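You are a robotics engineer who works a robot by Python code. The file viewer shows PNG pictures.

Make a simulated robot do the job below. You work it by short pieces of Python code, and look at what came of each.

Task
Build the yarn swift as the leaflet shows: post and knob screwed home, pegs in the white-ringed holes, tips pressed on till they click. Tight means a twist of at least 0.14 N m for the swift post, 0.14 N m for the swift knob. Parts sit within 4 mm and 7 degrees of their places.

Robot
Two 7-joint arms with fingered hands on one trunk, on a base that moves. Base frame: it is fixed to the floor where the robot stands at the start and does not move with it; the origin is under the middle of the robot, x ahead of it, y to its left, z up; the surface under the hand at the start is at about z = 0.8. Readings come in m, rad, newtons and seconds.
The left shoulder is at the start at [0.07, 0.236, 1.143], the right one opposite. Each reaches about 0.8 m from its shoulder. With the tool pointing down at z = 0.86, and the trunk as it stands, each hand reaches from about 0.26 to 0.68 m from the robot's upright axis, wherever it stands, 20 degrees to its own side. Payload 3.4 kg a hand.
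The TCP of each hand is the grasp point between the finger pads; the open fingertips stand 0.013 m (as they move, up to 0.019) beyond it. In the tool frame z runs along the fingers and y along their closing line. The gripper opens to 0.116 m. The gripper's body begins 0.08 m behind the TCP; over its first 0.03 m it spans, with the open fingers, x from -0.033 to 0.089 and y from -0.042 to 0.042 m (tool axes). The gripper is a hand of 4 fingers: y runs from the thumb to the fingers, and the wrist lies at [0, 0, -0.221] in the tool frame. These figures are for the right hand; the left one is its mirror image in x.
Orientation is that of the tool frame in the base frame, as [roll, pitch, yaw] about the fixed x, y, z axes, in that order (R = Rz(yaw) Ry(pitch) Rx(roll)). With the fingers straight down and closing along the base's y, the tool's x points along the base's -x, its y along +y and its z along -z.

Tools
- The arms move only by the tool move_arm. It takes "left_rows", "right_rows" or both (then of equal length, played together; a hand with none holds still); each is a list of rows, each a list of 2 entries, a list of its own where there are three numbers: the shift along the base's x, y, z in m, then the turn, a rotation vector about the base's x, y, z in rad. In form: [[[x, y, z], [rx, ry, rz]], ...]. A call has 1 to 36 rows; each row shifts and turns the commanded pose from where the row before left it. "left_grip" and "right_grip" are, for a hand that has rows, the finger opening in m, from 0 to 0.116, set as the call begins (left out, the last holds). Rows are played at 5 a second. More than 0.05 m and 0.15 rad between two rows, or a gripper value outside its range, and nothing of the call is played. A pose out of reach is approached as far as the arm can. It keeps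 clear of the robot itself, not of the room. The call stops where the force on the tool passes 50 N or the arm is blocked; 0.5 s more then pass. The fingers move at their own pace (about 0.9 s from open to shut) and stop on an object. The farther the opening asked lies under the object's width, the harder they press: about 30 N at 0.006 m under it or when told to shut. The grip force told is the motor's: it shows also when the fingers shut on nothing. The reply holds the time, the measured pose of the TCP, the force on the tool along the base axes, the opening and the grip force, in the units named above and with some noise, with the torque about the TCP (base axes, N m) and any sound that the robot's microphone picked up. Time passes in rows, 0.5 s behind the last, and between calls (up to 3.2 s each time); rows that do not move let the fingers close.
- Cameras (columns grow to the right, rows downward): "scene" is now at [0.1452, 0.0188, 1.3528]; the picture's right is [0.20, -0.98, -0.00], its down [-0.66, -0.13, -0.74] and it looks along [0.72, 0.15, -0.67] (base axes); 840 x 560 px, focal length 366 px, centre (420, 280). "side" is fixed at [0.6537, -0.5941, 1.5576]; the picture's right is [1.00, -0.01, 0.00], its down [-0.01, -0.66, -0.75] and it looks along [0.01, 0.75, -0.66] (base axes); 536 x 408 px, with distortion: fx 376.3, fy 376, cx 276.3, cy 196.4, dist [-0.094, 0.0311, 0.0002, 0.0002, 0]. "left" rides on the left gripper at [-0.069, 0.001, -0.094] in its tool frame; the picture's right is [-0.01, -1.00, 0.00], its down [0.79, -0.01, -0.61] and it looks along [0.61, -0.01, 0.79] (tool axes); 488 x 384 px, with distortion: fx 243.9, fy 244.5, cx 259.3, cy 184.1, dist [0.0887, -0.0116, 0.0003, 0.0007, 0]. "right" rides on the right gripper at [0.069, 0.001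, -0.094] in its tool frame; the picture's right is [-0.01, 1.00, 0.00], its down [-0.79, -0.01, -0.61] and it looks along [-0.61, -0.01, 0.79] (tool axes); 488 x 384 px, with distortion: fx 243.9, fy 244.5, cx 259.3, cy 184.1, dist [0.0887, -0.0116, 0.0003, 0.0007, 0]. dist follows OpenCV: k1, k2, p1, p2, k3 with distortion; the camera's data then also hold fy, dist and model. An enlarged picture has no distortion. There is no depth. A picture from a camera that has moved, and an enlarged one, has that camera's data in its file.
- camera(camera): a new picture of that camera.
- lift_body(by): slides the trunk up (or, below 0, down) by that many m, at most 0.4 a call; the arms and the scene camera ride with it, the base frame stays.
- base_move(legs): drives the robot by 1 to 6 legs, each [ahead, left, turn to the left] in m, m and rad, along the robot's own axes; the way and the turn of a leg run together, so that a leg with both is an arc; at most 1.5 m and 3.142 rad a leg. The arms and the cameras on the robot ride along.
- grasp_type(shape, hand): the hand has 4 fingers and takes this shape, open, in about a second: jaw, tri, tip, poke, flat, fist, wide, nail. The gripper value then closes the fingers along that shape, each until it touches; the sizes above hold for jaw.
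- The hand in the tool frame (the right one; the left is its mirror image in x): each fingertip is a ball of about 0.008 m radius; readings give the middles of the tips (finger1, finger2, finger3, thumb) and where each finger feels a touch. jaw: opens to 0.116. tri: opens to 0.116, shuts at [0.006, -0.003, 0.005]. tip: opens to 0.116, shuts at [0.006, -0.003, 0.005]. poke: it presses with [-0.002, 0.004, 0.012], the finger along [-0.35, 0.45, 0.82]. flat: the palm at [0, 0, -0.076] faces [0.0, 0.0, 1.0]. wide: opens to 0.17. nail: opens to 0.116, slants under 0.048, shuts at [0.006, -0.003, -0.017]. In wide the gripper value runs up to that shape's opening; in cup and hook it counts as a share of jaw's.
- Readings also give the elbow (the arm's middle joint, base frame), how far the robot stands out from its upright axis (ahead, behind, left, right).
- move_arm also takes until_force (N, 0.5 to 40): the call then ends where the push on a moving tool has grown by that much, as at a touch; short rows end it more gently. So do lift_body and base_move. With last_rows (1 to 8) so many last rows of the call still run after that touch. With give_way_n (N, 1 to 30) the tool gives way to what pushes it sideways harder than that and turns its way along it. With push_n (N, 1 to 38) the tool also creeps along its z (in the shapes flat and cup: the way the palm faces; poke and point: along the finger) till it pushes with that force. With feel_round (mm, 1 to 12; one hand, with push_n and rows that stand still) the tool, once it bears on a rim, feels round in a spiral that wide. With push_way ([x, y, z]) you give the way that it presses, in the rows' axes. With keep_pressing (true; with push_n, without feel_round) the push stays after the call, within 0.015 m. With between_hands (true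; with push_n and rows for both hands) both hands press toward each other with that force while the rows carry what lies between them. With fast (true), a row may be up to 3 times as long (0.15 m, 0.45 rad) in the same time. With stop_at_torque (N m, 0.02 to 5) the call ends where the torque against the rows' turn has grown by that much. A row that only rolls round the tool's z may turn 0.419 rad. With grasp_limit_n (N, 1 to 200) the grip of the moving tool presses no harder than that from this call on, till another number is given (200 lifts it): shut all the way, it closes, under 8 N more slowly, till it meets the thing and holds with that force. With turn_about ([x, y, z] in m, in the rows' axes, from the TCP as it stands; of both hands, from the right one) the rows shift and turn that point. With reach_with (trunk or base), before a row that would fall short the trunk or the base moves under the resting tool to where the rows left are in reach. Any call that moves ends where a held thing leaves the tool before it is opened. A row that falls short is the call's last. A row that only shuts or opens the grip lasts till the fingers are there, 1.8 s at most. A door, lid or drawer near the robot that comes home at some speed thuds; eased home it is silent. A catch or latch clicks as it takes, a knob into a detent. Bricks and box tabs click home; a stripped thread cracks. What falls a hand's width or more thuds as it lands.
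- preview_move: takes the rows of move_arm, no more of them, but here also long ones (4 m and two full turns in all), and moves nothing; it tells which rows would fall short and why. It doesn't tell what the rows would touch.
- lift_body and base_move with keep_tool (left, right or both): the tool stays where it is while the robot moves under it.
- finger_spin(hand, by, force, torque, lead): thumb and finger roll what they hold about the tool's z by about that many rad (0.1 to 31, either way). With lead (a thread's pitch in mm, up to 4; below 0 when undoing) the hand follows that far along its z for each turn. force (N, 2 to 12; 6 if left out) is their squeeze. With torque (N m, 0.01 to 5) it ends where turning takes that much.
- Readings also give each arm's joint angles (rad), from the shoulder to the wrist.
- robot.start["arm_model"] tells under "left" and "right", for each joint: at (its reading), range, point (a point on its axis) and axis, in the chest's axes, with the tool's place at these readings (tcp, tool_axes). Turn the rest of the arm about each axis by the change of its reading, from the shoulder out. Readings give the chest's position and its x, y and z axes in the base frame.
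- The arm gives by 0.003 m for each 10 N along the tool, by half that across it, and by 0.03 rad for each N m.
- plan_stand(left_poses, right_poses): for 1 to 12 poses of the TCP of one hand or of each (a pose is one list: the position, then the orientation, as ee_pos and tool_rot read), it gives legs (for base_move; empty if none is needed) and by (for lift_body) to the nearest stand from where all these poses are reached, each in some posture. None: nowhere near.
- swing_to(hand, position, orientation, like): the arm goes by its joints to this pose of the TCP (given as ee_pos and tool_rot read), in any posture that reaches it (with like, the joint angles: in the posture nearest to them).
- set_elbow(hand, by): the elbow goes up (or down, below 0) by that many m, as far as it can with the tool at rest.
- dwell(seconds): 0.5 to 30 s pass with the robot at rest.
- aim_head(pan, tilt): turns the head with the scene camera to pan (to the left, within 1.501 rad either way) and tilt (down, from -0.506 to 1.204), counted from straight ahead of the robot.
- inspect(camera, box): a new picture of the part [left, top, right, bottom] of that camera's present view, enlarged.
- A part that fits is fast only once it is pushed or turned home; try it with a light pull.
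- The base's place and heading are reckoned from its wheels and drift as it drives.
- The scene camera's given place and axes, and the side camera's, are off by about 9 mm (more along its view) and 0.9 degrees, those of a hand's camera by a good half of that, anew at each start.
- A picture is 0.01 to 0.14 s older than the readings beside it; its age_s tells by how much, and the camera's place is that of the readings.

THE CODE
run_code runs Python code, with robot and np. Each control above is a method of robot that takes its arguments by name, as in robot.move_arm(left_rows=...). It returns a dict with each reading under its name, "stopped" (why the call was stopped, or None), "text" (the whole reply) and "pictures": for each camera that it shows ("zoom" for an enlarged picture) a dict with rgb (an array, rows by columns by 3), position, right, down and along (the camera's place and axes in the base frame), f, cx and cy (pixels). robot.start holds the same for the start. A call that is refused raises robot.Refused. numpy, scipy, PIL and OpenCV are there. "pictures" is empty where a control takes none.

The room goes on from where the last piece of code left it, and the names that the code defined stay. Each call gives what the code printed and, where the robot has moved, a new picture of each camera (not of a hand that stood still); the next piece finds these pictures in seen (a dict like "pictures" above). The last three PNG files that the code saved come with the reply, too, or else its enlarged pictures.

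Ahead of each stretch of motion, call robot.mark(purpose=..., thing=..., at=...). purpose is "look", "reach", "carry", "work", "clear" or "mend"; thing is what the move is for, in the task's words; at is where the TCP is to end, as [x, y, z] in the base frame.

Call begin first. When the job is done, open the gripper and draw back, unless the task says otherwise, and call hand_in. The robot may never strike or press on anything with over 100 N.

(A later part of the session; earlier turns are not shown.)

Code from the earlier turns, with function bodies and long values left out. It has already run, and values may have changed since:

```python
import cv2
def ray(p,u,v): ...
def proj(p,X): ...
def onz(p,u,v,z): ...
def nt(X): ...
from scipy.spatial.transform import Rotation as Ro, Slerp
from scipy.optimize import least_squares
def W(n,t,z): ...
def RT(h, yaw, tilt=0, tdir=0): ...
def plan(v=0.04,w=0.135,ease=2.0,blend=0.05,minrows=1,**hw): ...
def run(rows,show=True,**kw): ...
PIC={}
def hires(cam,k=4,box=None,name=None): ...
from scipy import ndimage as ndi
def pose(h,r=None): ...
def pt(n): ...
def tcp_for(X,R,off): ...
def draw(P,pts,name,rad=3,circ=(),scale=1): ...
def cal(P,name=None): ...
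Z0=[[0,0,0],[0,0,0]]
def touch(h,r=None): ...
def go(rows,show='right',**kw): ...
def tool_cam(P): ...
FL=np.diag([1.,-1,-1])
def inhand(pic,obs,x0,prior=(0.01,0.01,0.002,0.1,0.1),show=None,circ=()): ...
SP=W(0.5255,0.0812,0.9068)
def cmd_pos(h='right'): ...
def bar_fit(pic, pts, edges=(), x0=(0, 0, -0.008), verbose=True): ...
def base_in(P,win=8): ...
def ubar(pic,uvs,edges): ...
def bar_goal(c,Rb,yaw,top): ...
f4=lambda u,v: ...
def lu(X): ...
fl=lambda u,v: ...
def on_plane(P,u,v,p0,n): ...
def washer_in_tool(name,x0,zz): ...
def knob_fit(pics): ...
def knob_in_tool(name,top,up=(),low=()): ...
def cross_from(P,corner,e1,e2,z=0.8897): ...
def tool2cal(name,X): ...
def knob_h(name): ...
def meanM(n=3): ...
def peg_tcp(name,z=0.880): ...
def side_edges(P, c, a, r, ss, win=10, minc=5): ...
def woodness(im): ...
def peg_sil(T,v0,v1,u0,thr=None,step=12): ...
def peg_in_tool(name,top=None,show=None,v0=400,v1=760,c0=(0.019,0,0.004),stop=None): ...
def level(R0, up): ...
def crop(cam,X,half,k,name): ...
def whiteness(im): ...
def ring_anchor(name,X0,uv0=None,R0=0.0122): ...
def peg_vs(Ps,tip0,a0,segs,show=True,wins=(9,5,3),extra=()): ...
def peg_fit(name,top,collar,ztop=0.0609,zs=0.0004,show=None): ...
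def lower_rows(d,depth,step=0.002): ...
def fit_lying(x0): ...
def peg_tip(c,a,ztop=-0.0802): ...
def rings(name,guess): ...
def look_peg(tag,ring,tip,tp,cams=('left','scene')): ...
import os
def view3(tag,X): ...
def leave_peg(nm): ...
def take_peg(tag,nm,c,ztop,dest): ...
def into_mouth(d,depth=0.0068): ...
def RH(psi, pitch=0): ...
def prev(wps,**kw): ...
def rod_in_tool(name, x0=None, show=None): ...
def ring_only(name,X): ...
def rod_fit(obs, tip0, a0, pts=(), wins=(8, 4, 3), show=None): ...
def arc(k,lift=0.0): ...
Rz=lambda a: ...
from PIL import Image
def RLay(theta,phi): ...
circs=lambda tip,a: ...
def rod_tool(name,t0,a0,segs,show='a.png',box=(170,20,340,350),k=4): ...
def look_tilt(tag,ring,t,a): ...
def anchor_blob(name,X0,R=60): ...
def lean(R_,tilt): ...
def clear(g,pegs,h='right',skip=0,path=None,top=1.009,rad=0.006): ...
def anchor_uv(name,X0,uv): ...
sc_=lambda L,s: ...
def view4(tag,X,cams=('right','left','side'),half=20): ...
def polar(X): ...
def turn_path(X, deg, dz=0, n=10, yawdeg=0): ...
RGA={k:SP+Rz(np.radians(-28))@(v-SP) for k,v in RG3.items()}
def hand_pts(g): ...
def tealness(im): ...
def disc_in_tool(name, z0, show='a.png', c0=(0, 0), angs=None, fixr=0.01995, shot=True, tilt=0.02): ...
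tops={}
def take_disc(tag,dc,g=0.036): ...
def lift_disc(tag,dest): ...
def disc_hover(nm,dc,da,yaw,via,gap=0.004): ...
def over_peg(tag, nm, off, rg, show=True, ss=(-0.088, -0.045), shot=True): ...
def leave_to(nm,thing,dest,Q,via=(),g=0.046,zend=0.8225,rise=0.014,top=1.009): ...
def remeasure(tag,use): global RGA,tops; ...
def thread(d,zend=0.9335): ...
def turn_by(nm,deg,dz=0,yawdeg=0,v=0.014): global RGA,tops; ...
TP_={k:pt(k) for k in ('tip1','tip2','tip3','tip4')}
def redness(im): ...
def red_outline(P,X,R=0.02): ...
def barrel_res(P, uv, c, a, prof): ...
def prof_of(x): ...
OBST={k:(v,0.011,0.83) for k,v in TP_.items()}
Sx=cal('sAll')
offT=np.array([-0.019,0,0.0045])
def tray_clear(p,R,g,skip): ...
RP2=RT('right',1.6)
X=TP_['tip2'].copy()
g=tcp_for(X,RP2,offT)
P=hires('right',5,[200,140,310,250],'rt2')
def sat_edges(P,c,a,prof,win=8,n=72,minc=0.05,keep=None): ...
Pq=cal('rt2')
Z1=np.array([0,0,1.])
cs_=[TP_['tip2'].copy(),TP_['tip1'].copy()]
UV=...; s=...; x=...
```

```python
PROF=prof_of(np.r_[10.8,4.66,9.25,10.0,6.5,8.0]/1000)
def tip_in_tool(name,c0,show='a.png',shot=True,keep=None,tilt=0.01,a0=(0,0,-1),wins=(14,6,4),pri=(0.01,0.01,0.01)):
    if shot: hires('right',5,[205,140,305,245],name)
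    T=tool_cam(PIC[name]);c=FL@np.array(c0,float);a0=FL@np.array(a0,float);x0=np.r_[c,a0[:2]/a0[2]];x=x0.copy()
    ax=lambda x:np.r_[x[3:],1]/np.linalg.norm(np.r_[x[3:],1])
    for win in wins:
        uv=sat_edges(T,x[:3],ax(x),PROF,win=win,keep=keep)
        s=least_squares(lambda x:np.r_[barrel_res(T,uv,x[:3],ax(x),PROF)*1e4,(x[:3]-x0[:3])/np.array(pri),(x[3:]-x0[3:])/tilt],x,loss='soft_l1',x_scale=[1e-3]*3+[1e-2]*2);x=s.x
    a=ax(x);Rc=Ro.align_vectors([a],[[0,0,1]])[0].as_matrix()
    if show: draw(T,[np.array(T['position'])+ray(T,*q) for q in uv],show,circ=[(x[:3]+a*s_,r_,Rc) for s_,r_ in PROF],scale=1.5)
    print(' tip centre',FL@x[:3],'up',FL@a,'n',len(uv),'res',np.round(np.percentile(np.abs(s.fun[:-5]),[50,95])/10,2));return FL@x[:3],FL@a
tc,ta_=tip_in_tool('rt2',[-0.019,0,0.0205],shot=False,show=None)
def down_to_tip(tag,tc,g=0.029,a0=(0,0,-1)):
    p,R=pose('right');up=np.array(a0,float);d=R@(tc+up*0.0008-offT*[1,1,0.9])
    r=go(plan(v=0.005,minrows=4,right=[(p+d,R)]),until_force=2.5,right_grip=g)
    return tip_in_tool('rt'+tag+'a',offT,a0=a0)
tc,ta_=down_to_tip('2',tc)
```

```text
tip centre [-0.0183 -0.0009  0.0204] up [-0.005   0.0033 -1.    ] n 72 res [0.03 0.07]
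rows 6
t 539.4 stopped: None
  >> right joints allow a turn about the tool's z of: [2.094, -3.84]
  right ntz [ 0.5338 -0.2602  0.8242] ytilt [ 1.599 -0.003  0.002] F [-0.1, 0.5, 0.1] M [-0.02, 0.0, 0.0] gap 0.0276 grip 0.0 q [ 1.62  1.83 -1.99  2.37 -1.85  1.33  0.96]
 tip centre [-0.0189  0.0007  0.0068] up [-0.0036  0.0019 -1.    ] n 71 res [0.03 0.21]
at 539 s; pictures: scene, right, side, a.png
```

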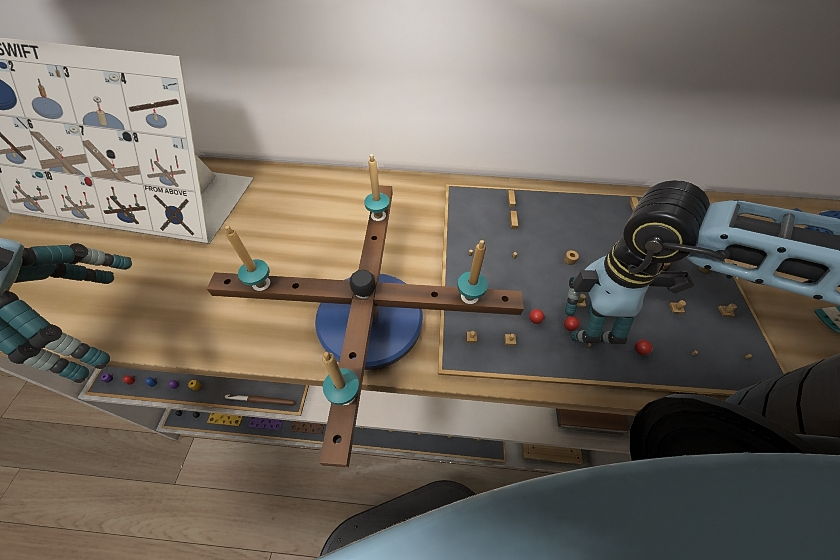

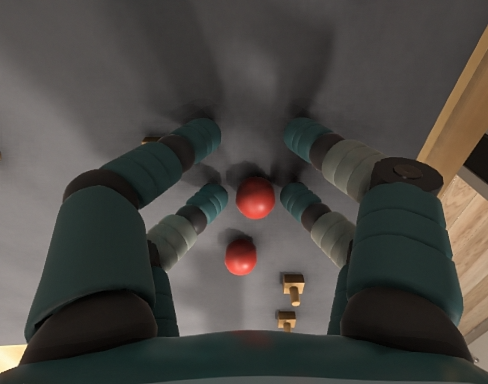

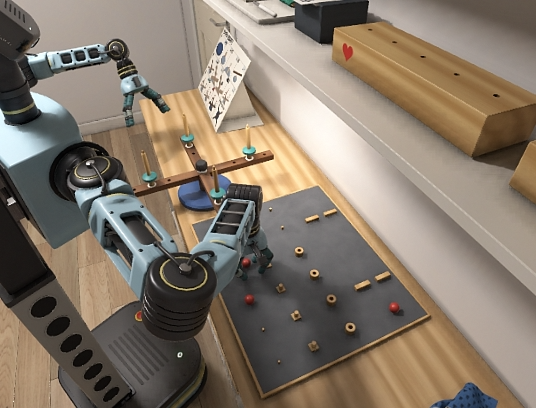

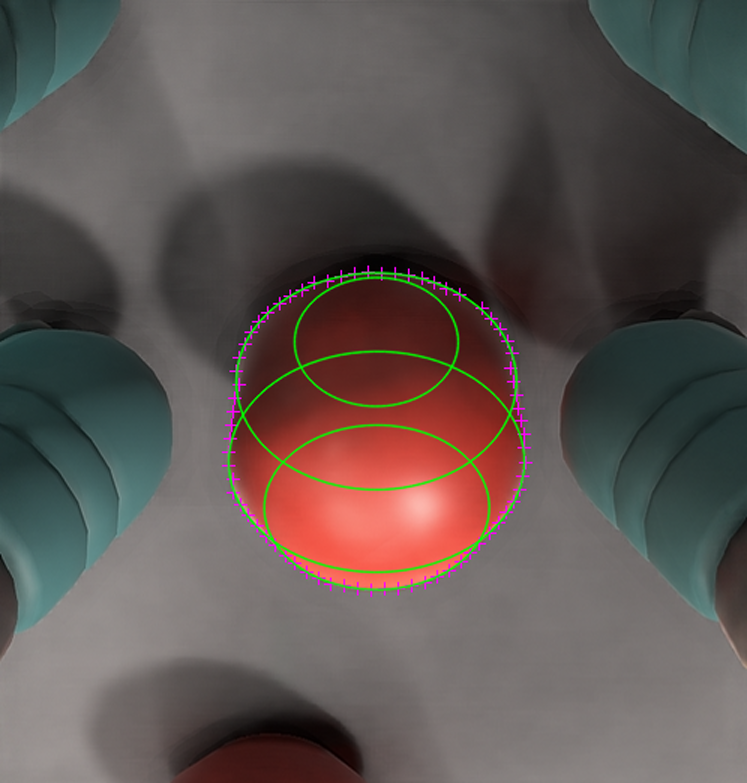

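```python
KEEP=lambda nn: abs(nn[1])>0.62
def lift_tip(tag,tc,dest,a0=(0,0,-1),h=0.03):
    p,R=pose('right');e=R@np.array([tc[0]+0.019,0,max(0,tc[2]-0.0055)])
    rows=[Z0]*6
    if np.linalg.norm(e)>0.0007: rows[0]=[list(e),[0,0,0]]
    r=run({'right_rows':rows},'right',right_grip=0.0,grasp_limit_n=8);touch('right')
    assert r['right_finger_force']>3 and not r['stopped']
    p,R=pose('right')
    robot.mark(purpose='carry',thing='red tip',at=[float(dest[0]),float(dest[1]),1.016])
    r=go(plan(v=0.012,right=[(p+[0,0,h],R)]));touch('right')
    return tip_in_tool('rt'+tag+'b',offT+[0,0,0.001],keep=KEEP,a0=a0,pri=(0.001,0.002,0.002))
tc,ta_=lift_tip('2',tc,tops['NR'])
```

```text
t 541.1 stopped: None
  >> right joints allow a turn about the tool's z of: [2.094, -3.84]
  right ntz [ 0.5337 -0.26    0.8237] ytilt [ 1.599 -0.003  0.002] F [-0.7, 0.3, -0.4] M [0.04, -0.01, 0.0] gap 0.0017 grip 7.8 q [ 1.62  1.83 -1.99  2.37 -1.85  1.32  0.96]
  tips [[0.0187, 0.0079, 0.0042], [-0.0194, 0.0165, 0.0045], [-0.0194, -0.0159, 0.0044], [0.0187, -0.0039, 0.0036]] | ['right_mean force: [0.23, -0.1, 0.12]', 'right_touch: [-, [-0.0176, 0.0112, 0.0048], [-0.0186, -0.0105, 0.0055], -]']
rows 5
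t 542.7 stopped: None
  >> right joints allow a turn about the tool's z of: [2.094, -3.84]
  right ntz [ 0.533  -0.2601  0.8542] ytilt [ 1.599 -0.003  0.002] F [-0.1, -0.6, -0.6] M [-0.01, 0.02, 0.0] gap 0.0017 grip 7.8 q [ 1.65  1.87 -1.9   2.4  -1.78  1.42  0.94]
  tips [[0.0187, 0.0079, 0.0042], [-0.0194, 0.0165, 0.0045], [-0.0194, -0.0159, 0.0044], [0.0187, -0.0039, 0.0036]] | ['right_touch: [-, [-0.0174, 0.0112, 0.0052], [-0.0184, -0.0109, 0.0053], -]']
 tip centre [-0.0189  0.0001  0.0062] up [-0.0033 -0.0021 -1.    ] n 35 res [0.03 0.08]
at 543 s; pictures: scene, right, side, a.png
```

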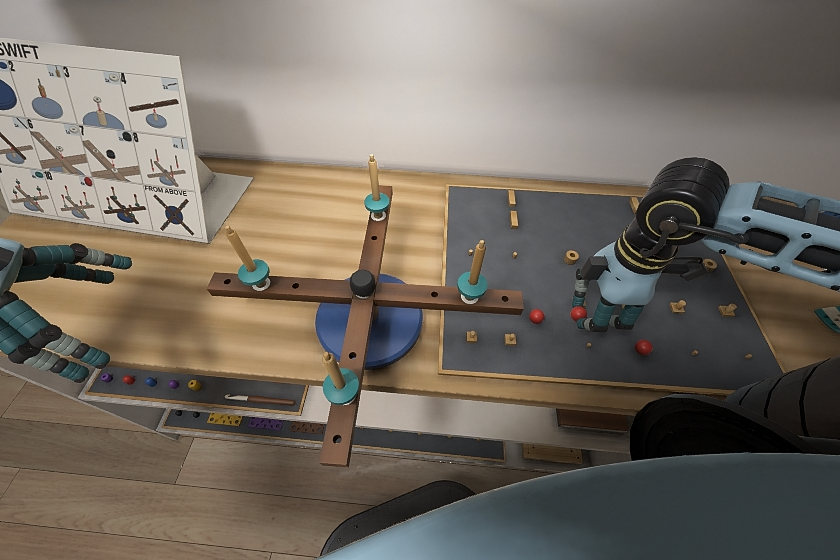

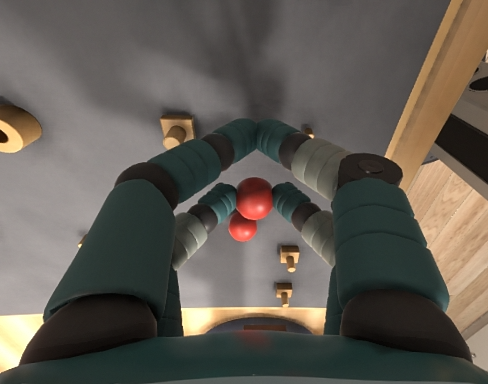

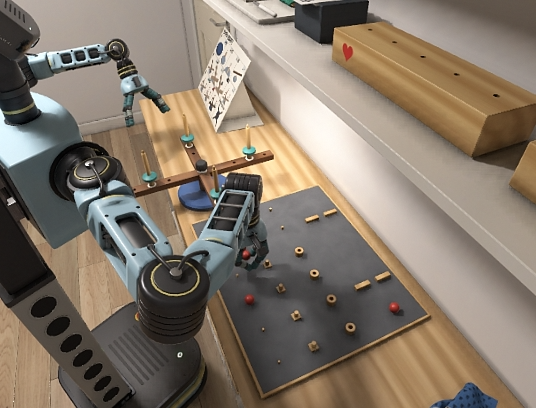

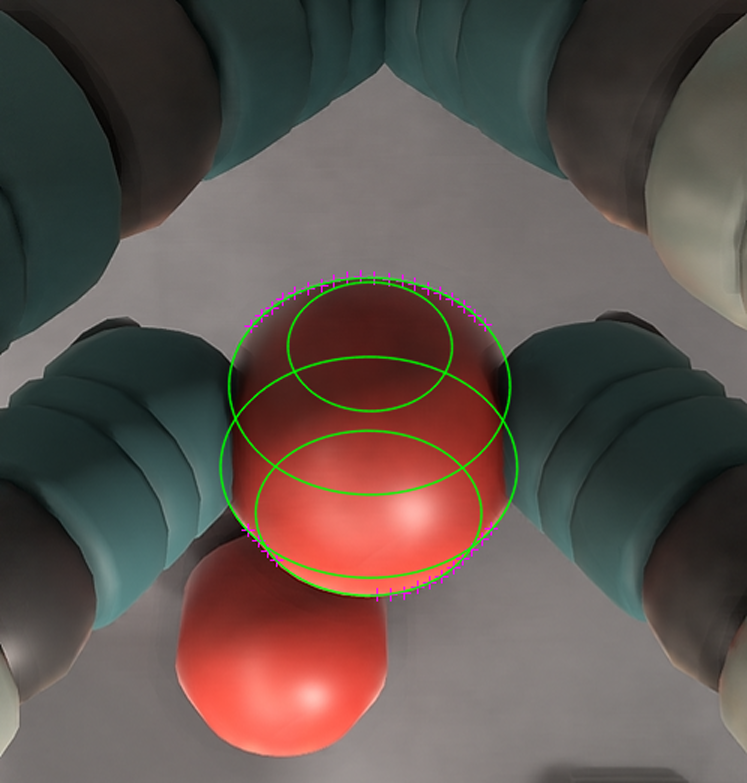

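```python
def tip_hover(nm,tc,up,Q,via,gap=0.004,top=1.009):
    off=tc-up*0.010
    hov=tcp_for(tops[nm]+[0,0,gap],Q,off)
    back=via[-1][0]-hov;back[2]=0;back/=np.linalg.norm(back)
    wps=via+[(hov+back*0.04+[0,0,0.012],Q,0.03),(hov+[0,0,0.008],Q,0.006),(hov,Q)]
    rows=plan(v=0.034,right=wps);o=clear(0.016,tops,top=top)
    assert min(v[0] for v in o.values())>0.002
    r=go(rows);touch('right');return r
tc=np.array([-0.0182,0.0001,0.0054]);upT=np.array([0,0,-1.])
r=tip_hover('NR',tc,upT,RT('right',2.0),[(W(0.536,-0.21,0.99),RT('right',1.8),0.05)])
def view_tip(tag,X,half=(26,26)):
    ims=[]
    for cm in ('left','scene'):
        crop(cm,X,half,6,cm[0]+tag);P=cal(cm[0]+tag);u,v=proj(P,X).astype(int);hw=int(0.03*P['f']/np.linalg.norm(X-P['position']))
        Q=np.pad(P['rgb'],((600,600),(600,600),(0,0)))[v+600-hw:v+600+hw,u+600-hw:u+600+hw]
        ims.append(cv2.resize(Q[::-1,::-1] if cm=='left' else Q,(720,720),interpolation=cv2.INTER_CUBIC))
    Image.fromarray(np.hstack(ims)).save('a.png')
view_tip('t2c',tops['NR'],(36,36))
P=hires('right',4,[190,40,320,235],'rt2c');Image.fromarray(P['rgb']).save('b.png')
```

```text
clear {'FR': (0.161, 11), 'NR': (0.005, 11), 'NL': (0.189, 11), 'FL': (0.271, 11), 'shelf': (0.063, 9)}
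rows 11
t 545.4 stopped: None
  >> right joints allow a turn about the tool's z of: [1.92, -4.189]
  right ntz [ 0.5333 -0.0848  1.0272] ytilt [ 1.999  0.001 -0.002] F [0.1, -0.9, 0.4] M [-0.04, 0.03, 0.02] gap 0.0017 grip 8.4 q [ 1.93  1.12 -1.57  2.23 -1.25  1.73  1.12]
  tips [[0.0187, 0.0079, 0.0042], [-0.0194, 0.0165, 0.0045], [-0.0194, -0.0159, 0.0044], [0.0187, -0.0039, 0.0036]] | ['right_touch: [-, [-0.0183, 0.011, 0.0045], [-0.0192, -0.0107, 0.0052], -]']
at 545 s; pictures: scene, right, side, a.png, b.png
```

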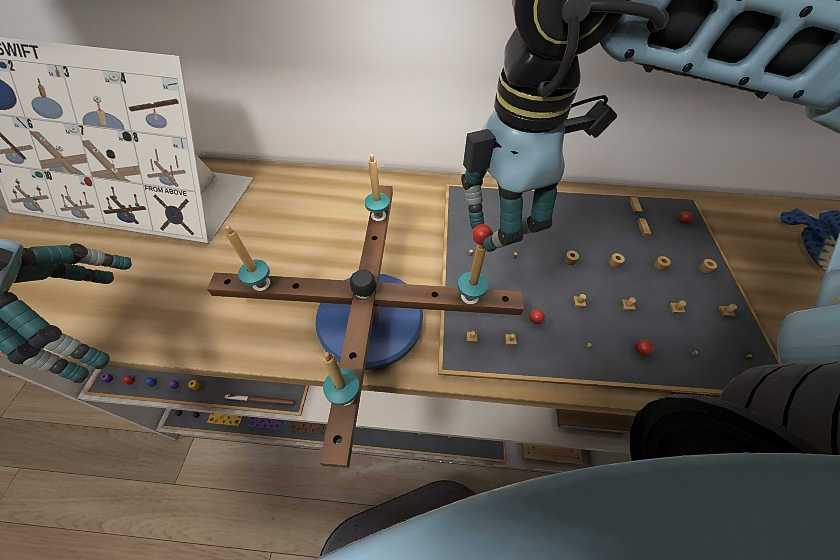

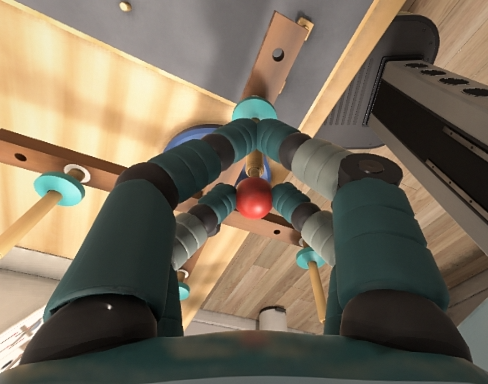

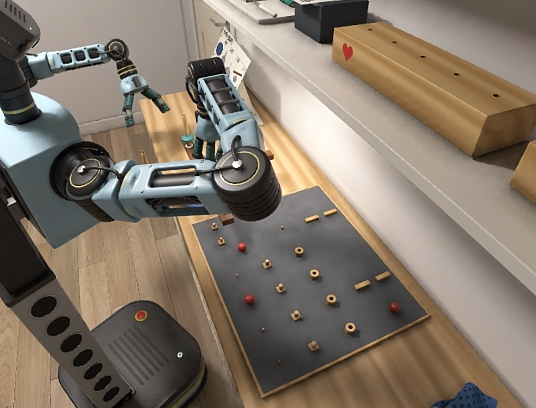

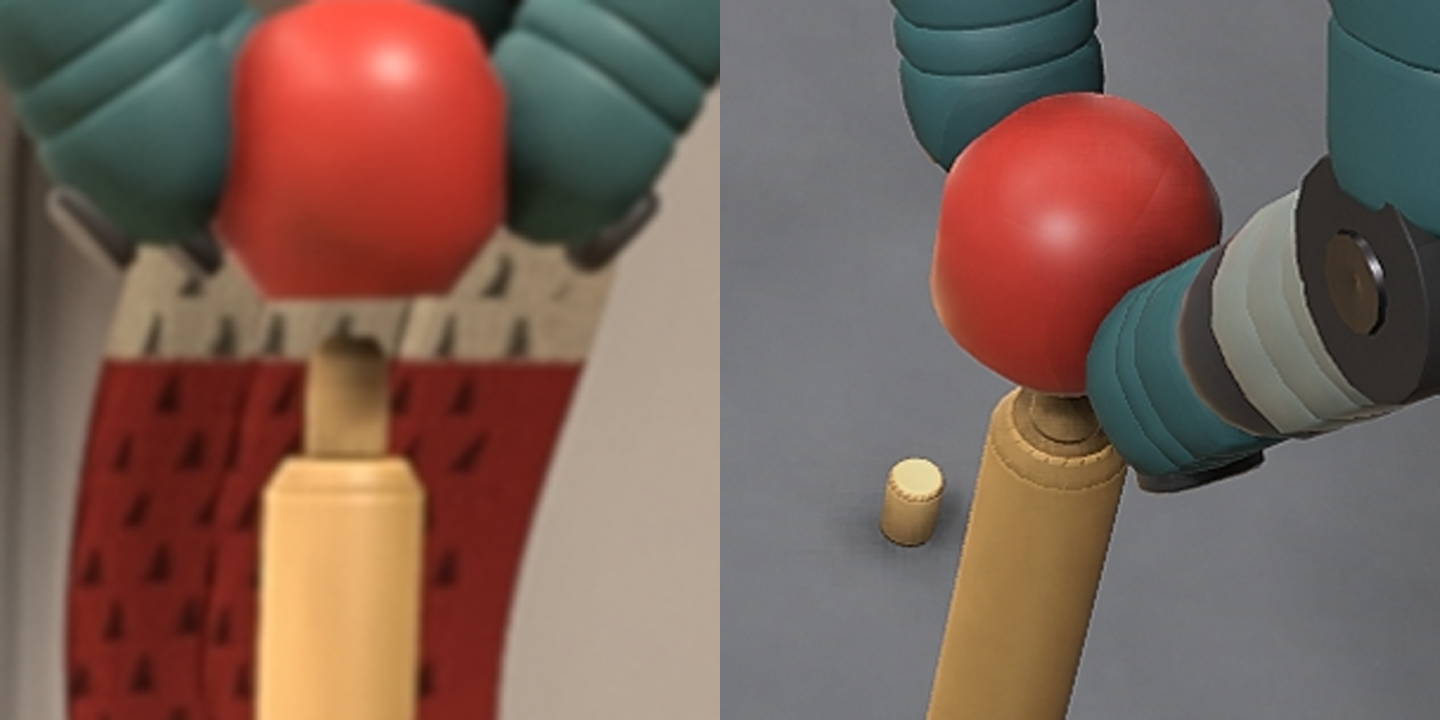

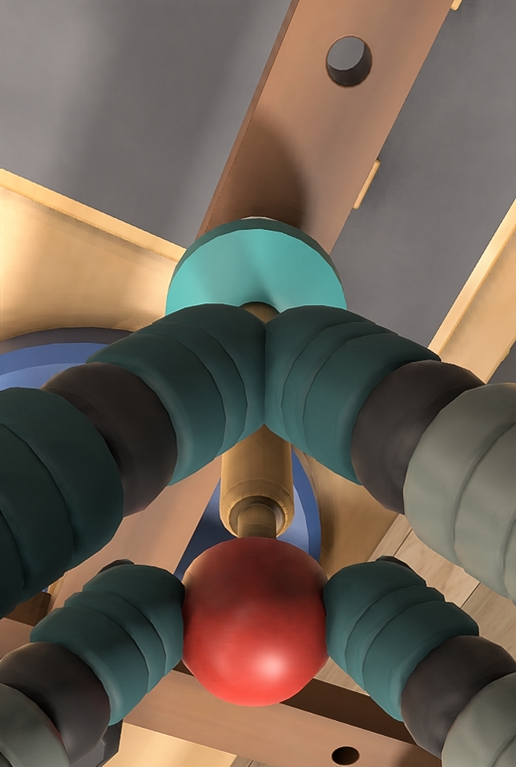

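```python
PROF2=[(-0.0107,0.0067),(-0.0049,0.0108),(0.0049,0.0108),(0.0093,0.0078),(0.0113,0.003)]
def anchor_peg(P,top,ss,win=(12,5,3)):
    a=Z1
    for w_ in win:
        o=np.array(P['position']);w=np.cross(a,top-o);w/=np.linalg.norm(w)
        uv=side_edges(P,top,a,0.006,np.linspace(ss[0],ss[1],10),win=w_,minc=4);e=[];sv=[];sg=[]
        for q in uv:
            d=ray(P,*q);n=np.cross(d,a);n/=np.linalg.norm(n);s=n@(top-o);e.append((s-np.sign(s)*0.006)/-(n@w));sg.append(np.sign(s))
            sv.append(np.linalg.lstsq(np.c_[a,-d],o-top,rcond=None)[0][0])
        e=np.array(e);sg=np.array(sg);sv=np.array(sv)
        lat=np.mean([np.median(e[sg==k]) for k in (-1,1) if (sg==k).any()])
        P=dict(P,position=o-w*lat)
    return P,uv,w
def tip_vs_peg(tag,nm,c0,top=None,cams=('left','scene','right'),show='a.png',SS={'left':(-0.030,-0.0135),'scene':(-0.040,-0.018),'right':(-0.028,-0.0135)}):
    top=tops[nm] if top is None else top;Ps=[];ims=[];Ws=[];UP=[]
    for cm in cams:
        P,uv,w=anchor_peg(cal(cm[0]+tag),top,SS[cm]);Ps.append(P);Ws.append(w);UP.append(uv)
    x0=np.r_[c0,0,0,np.zeros(len(Ps))];x=x0.copy()
    ax=lambda x:np.r_[x[3:5],1]/np.linalg.norm(np.r_[x[3:5],1])
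    for win in (12,6,3):
        UV=[sat_edges(P,x[:3]+Z1*x[5+i],ax(x),PROF2,win=win,minc=0.12) for i,P in enumerate(Ps)]
        def f(x): return np.r_[np.concatenate([barrel_res(P,UV[i],x[:3]+Z1*x[5+i],ax(x),PROF2) for i,P in enumerate(Ps)])*1e4,(x[:3]-x0[:3])/0.002,x[3:5]/0.03,x[5:]/0.0015]
        s=least_squares(f,x,loss='cauchy',f_scale=1.5,x_scale=[1e-3]*3+[1e-2]*2+[1e-3]*len(Ps));x=s.x
    a=ax(x);b=x[:3]-a*0.0107;Rc=Ro.align_vectors([a],[[0,0,1]])[0].as_matrix()
    print(' tip bottom - pin top',nt(b-top),'axis',nt(a),'dz',np.round(x[5:]*1000,1),'n',[len(u) for u in UV])
    if show:
        for i,P in enumerate(Ps):
            draw(P,[np.array(P['position'])+ray(P,*q) for q in list(UV[i])[::2]+list(UP[i])],'tmp.png',circ=[(x[:3]+Z1*x[5+i]+a*s_,r_,Rc) for s_,r_ in PROF2]+[(top-Z1*0.0095,0.0046),(top-Z1*0.012,0.006)])
            u,v=proj(P,top).astype(int);hw=int(0.032*P['f']/np.linalg.norm(top-P['position']))
            Q=np.pad(np.array(Image.open('tmp.png')),((600,600),(600,600),(0,0)))[v+600-hw:v+600+hw,u+600-hw*3//4:u+600+hw*3//4]
            ims.append(cv2.resize(Q[::-1,::-1] if cams[i]=='left' else Q,(540,720),interpolation=cv2.INTER_CUBIC))
        os.remove('tmp.png');Image.fromarray(np.hstack(ims)).save(show)
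    return b-top,a
p,R=pose('right');print('by joints',nt(p+R@(tc-upT*0.0107)-tops['NR']))
db,ab=tip_vs_peg('t2c','NR',p+R@tc)
```

```text
by joints [ 0.0002 -0.      0.0028]
 tip bottom - pin top [-0.001   0.0015  0.0029] axis [0.022  0.0697 0.9973] dz [ 0.3  1.  -2.8] n [50, 52, 41]
at 545 s; pictures: a.png
```

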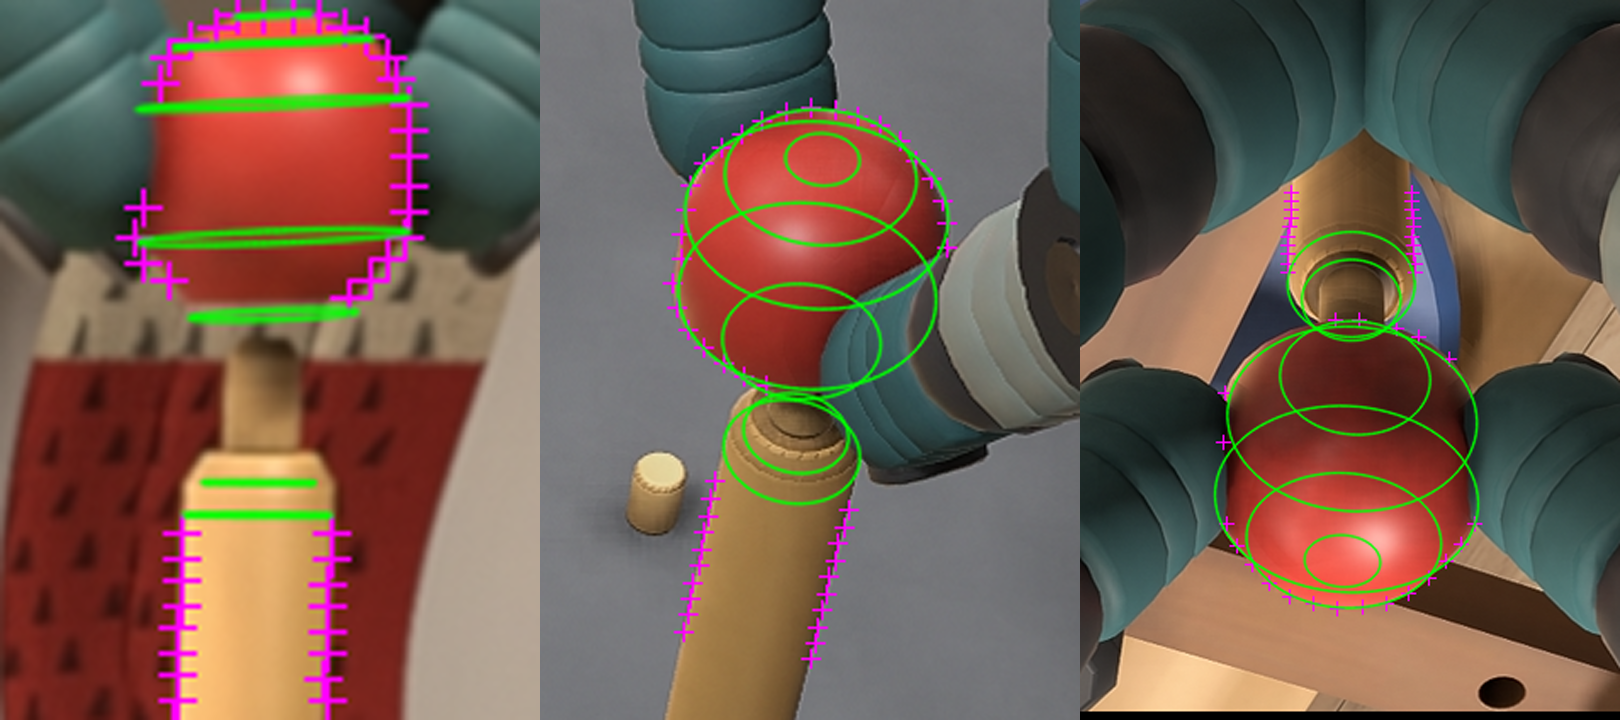

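```python
d=W(0.0011,-0.0021,-0.001)
r=go({'right_rows':[[list(d*0.6),[0,0,0]],[list(d*0.4),[0,0,0]]]});
def look_tip(tag,nm,tc,top=None,cams=('left','scene','right'),X=None,**kw):
    X=tops[nm] if top is None else top
    for cm in ('left','scene'): crop(cm,X,(36,36),6,cm[0]+tag)
    hires('right',5,[205,130,305,245],'r'+tag);p,R=pose('right')
    return tip_vs_peg(tag,nm,p+R@tc+TB,top=top,cams=cams,**kw)
TB=W(-0.001,0.002,0)
db,ab=look_tip('t2d','NR',tc);print('centre',nt(db+ab*0.0107))
```

```text
rows 2
t 546.6 stopped: None
  >> right joints allow a turn about the tool's z of: [1.92, -4.014]
  right ntz [ 0.5342 -0.0875  1.0248] ytilt [1.999 0.    0.   ] F [0.7, -0.1, 0.0] M [0.01, 0.05, 0.02] gap 0.0017 grip 7.9 q [ 1.92  1.14 -1.57  2.24 -1.25  1.73  1.11]
 tip bottom - pin top [0.     0.0001 0.0009] axis [0.0362 0.0076 0.9993] dz [ 0.5  1.1 -3.9] n [52, 49, 27]
centre [0.0004 0.0002 0.0116]
at 547 s; pictures: scene, side, a.png
```

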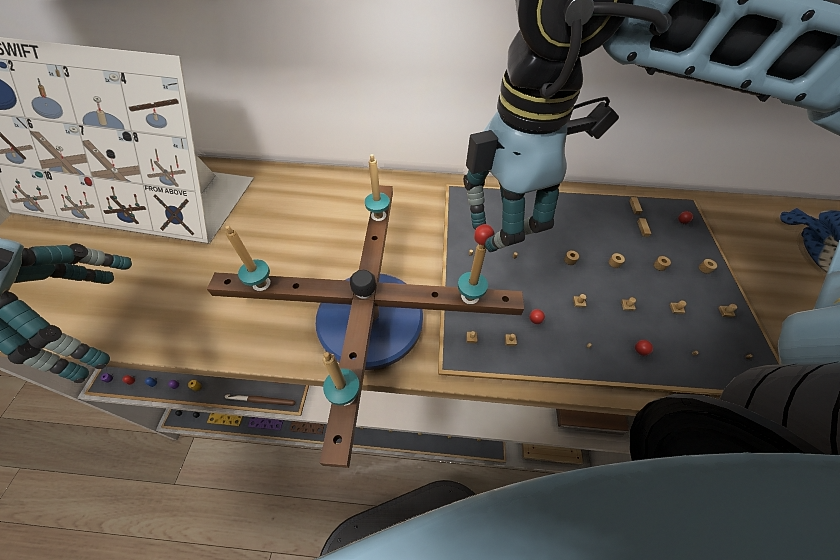

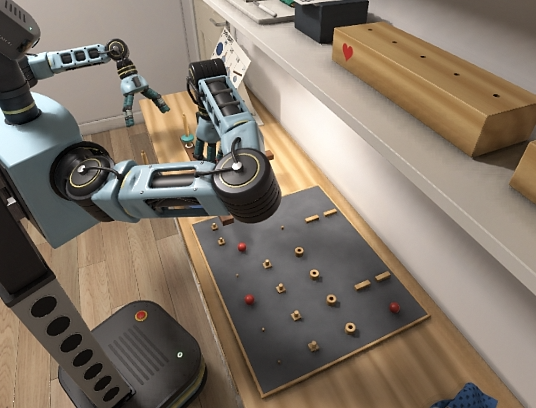

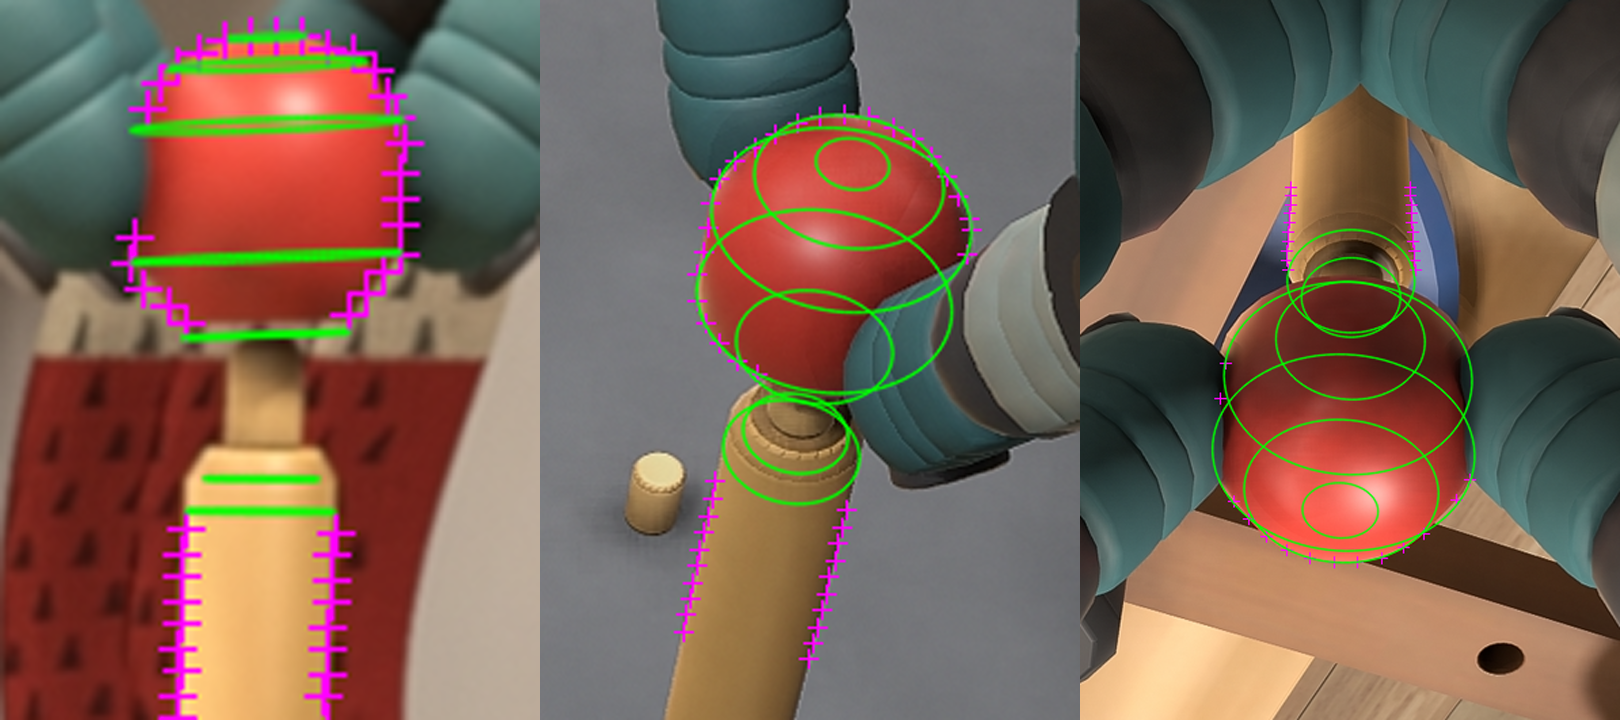

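```python
def state_pics(tag,nm):
    X=tops[nm];ims=[]
    for cm,C,hf,hw_ in (('left',X,(36,36),0.03),('scene',X,(36,36),0.03),('left',RGA[nm]+[0,0,0.01],(36,36),0.03)):
        nm_=cm[0]+tag+str(len(ims));crop(cm,C,hf,6,nm_);P=cal(nm_);u,v=proj(P,C).astype(int);hw=int(hw_*P['f']/np.linalg.norm(C-P['position']))
        Q=np.pad(P['rgb'],((600,600),(600,600),(0,0)))[v+600-hw:v+600+hw,u+600-hw:u+600+hw]
        ims.append(cv2.resize(Q[::-1,::-1] if cm=='left' else Q,(540,540),interpolation=cv2.INTER_CUBIC))
    return np.hstack(ims)
A0=state_pics('t2e0','NR')
r=go({'right_rows':[[[0,0,-0.0016],[0,0,0]]]*5},until_force=2.0);touch('right')
A1=state_pics('t2e1','NR');Image.fromarray(np.vstack([A0,A1])).save('a.png')
```

```text
rows 5
t 548.1 stopped: None
  >> right joints allow a turn about the tool's z of: [1.92, -4.014]
  right ntz [ 0.5328 -0.0879  1.0161] ytilt [1.999 0.    0.   ] F [0.0, -1.0, 0.2] M [0.01, 0.0, 0.02] gap 0.0017 grip 8.1 q [ 1.91  1.15 -1.58  2.25 -1.27  1.72  1.12]
  tips [[0.0187, 0.0079, 0.0042], [-0.0194, 0.0165, 0.0045], [-0.0194, -0.0159, 0.0044], [0.0187, -0.0039, 0.0036]] | ['right_touch: [-, [-0.0174, 0.0104, 0.0048], [-0.0193, -0.0108, 0.005], -]']
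at 548 s; pictures: scene, right, side, a.png
```

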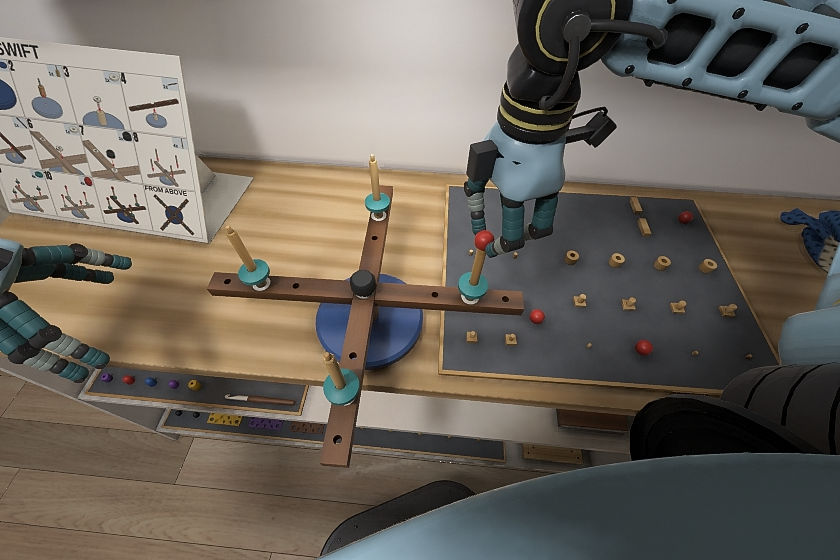

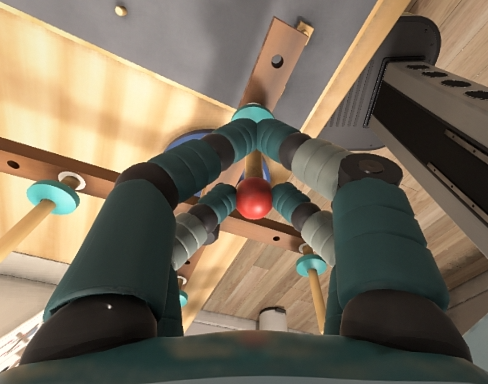

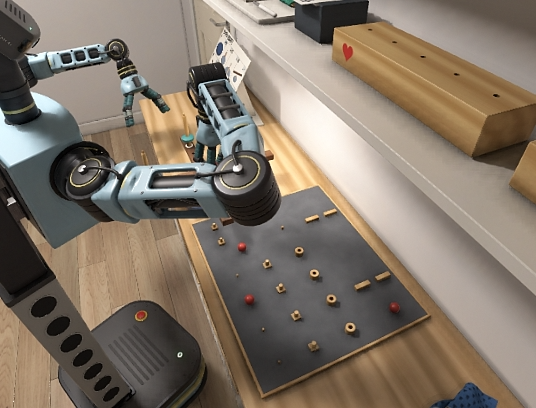

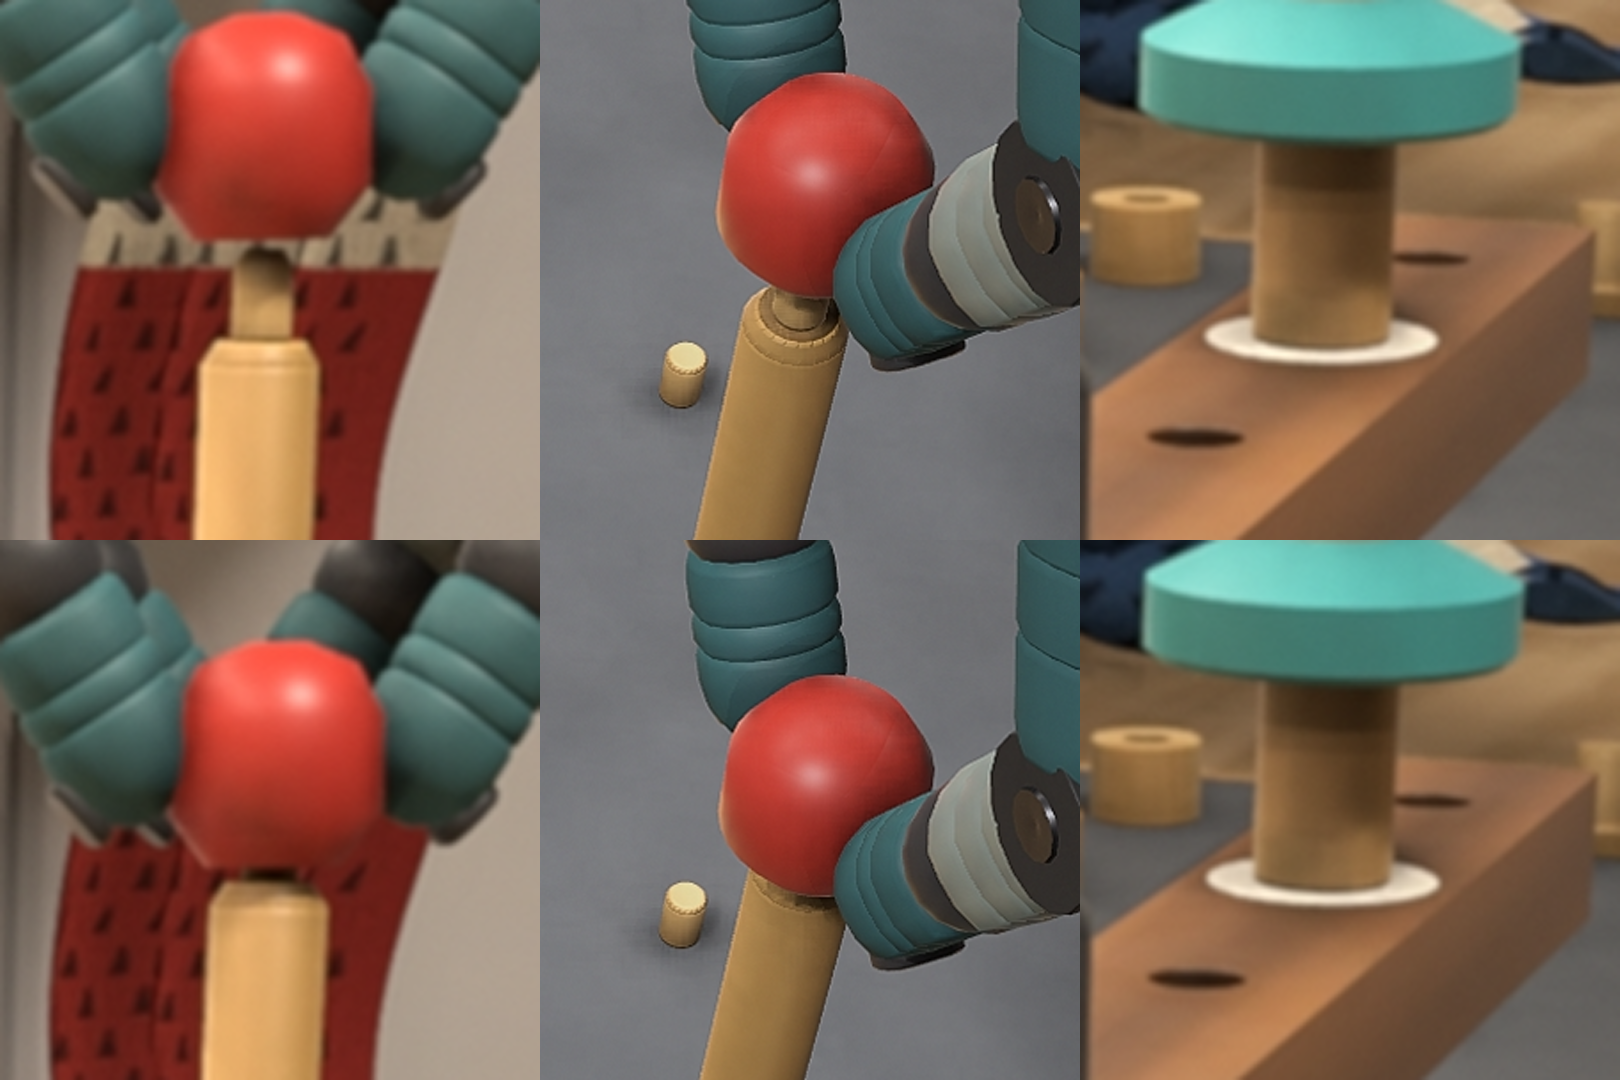

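```python
def dip_rows(nm,n,step,first=0.0,turn=True):
    p,R=pose('right');u=RGA[nm]-SP;u[2]=0;u/=np.linalg.norm(u);ax=np.cross(Z1,u);piv=np.r_[SP[:2],0.872]+u*0.012
    rows=[[[0,0,-first],[0,0,0]]] if first else [];q=p-[0,0,first]
    for i in range(n):
        q2=piv+Ro.from_rotvec(ax*step).as_matrix()@(q-piv);rows.append([list(q2-q),list(ax*step) if turn else [0,0,0]]);q=q2
    return rows
robot.mark(purpose='work',thing='red tip',at=[float(v) for v in pose('right')[0]+W(0,-0.009,-0.012)])
p0=pose('right')[0]
r=go({'right_rows':dip_rows('NR',6,0.011,0.0013)},until_force=3.0,right_grip=0.0,grasp_limit_n=16);touch('right');print('moved',nt(pose('right')[0]-p0))
A2=state_pics('t2e2','NR');Image.fromarray(np.vstack([A1,A2])).save('a.png')
```

```text
rows 7
t 550.1 stopped: None
  >> right joints allow a turn about the tool's z of: [1.92, -4.014]
  right ntz [ 0.5324 -0.0975  1.0053] ytilt [ 1.997 -0.001  0.061] F [0.3, 0.3, 0.3] M [0.01, 0.02, -0.02] gap 0.0024 grip 16.1 q [ 1.88  1.25 -1.58  2.31 -1.3   1.66  1.06]
  tips [[0.0189, 0.0069, 0.0041], [-0.0194, 0.0165, 0.0045], [-0.0195, -0.0164, 0.0043], [0.0189, -0.0031, 0.0043]] | ['right_touch: [-, [-0.0183, 0.0106, 0.0054], [-0.0188, -0.0107, 0.0048], -]']
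moved [ 0.0019 -0.01   -0.0102]
at 550 s; pictures: scene, right, side, a.png
```

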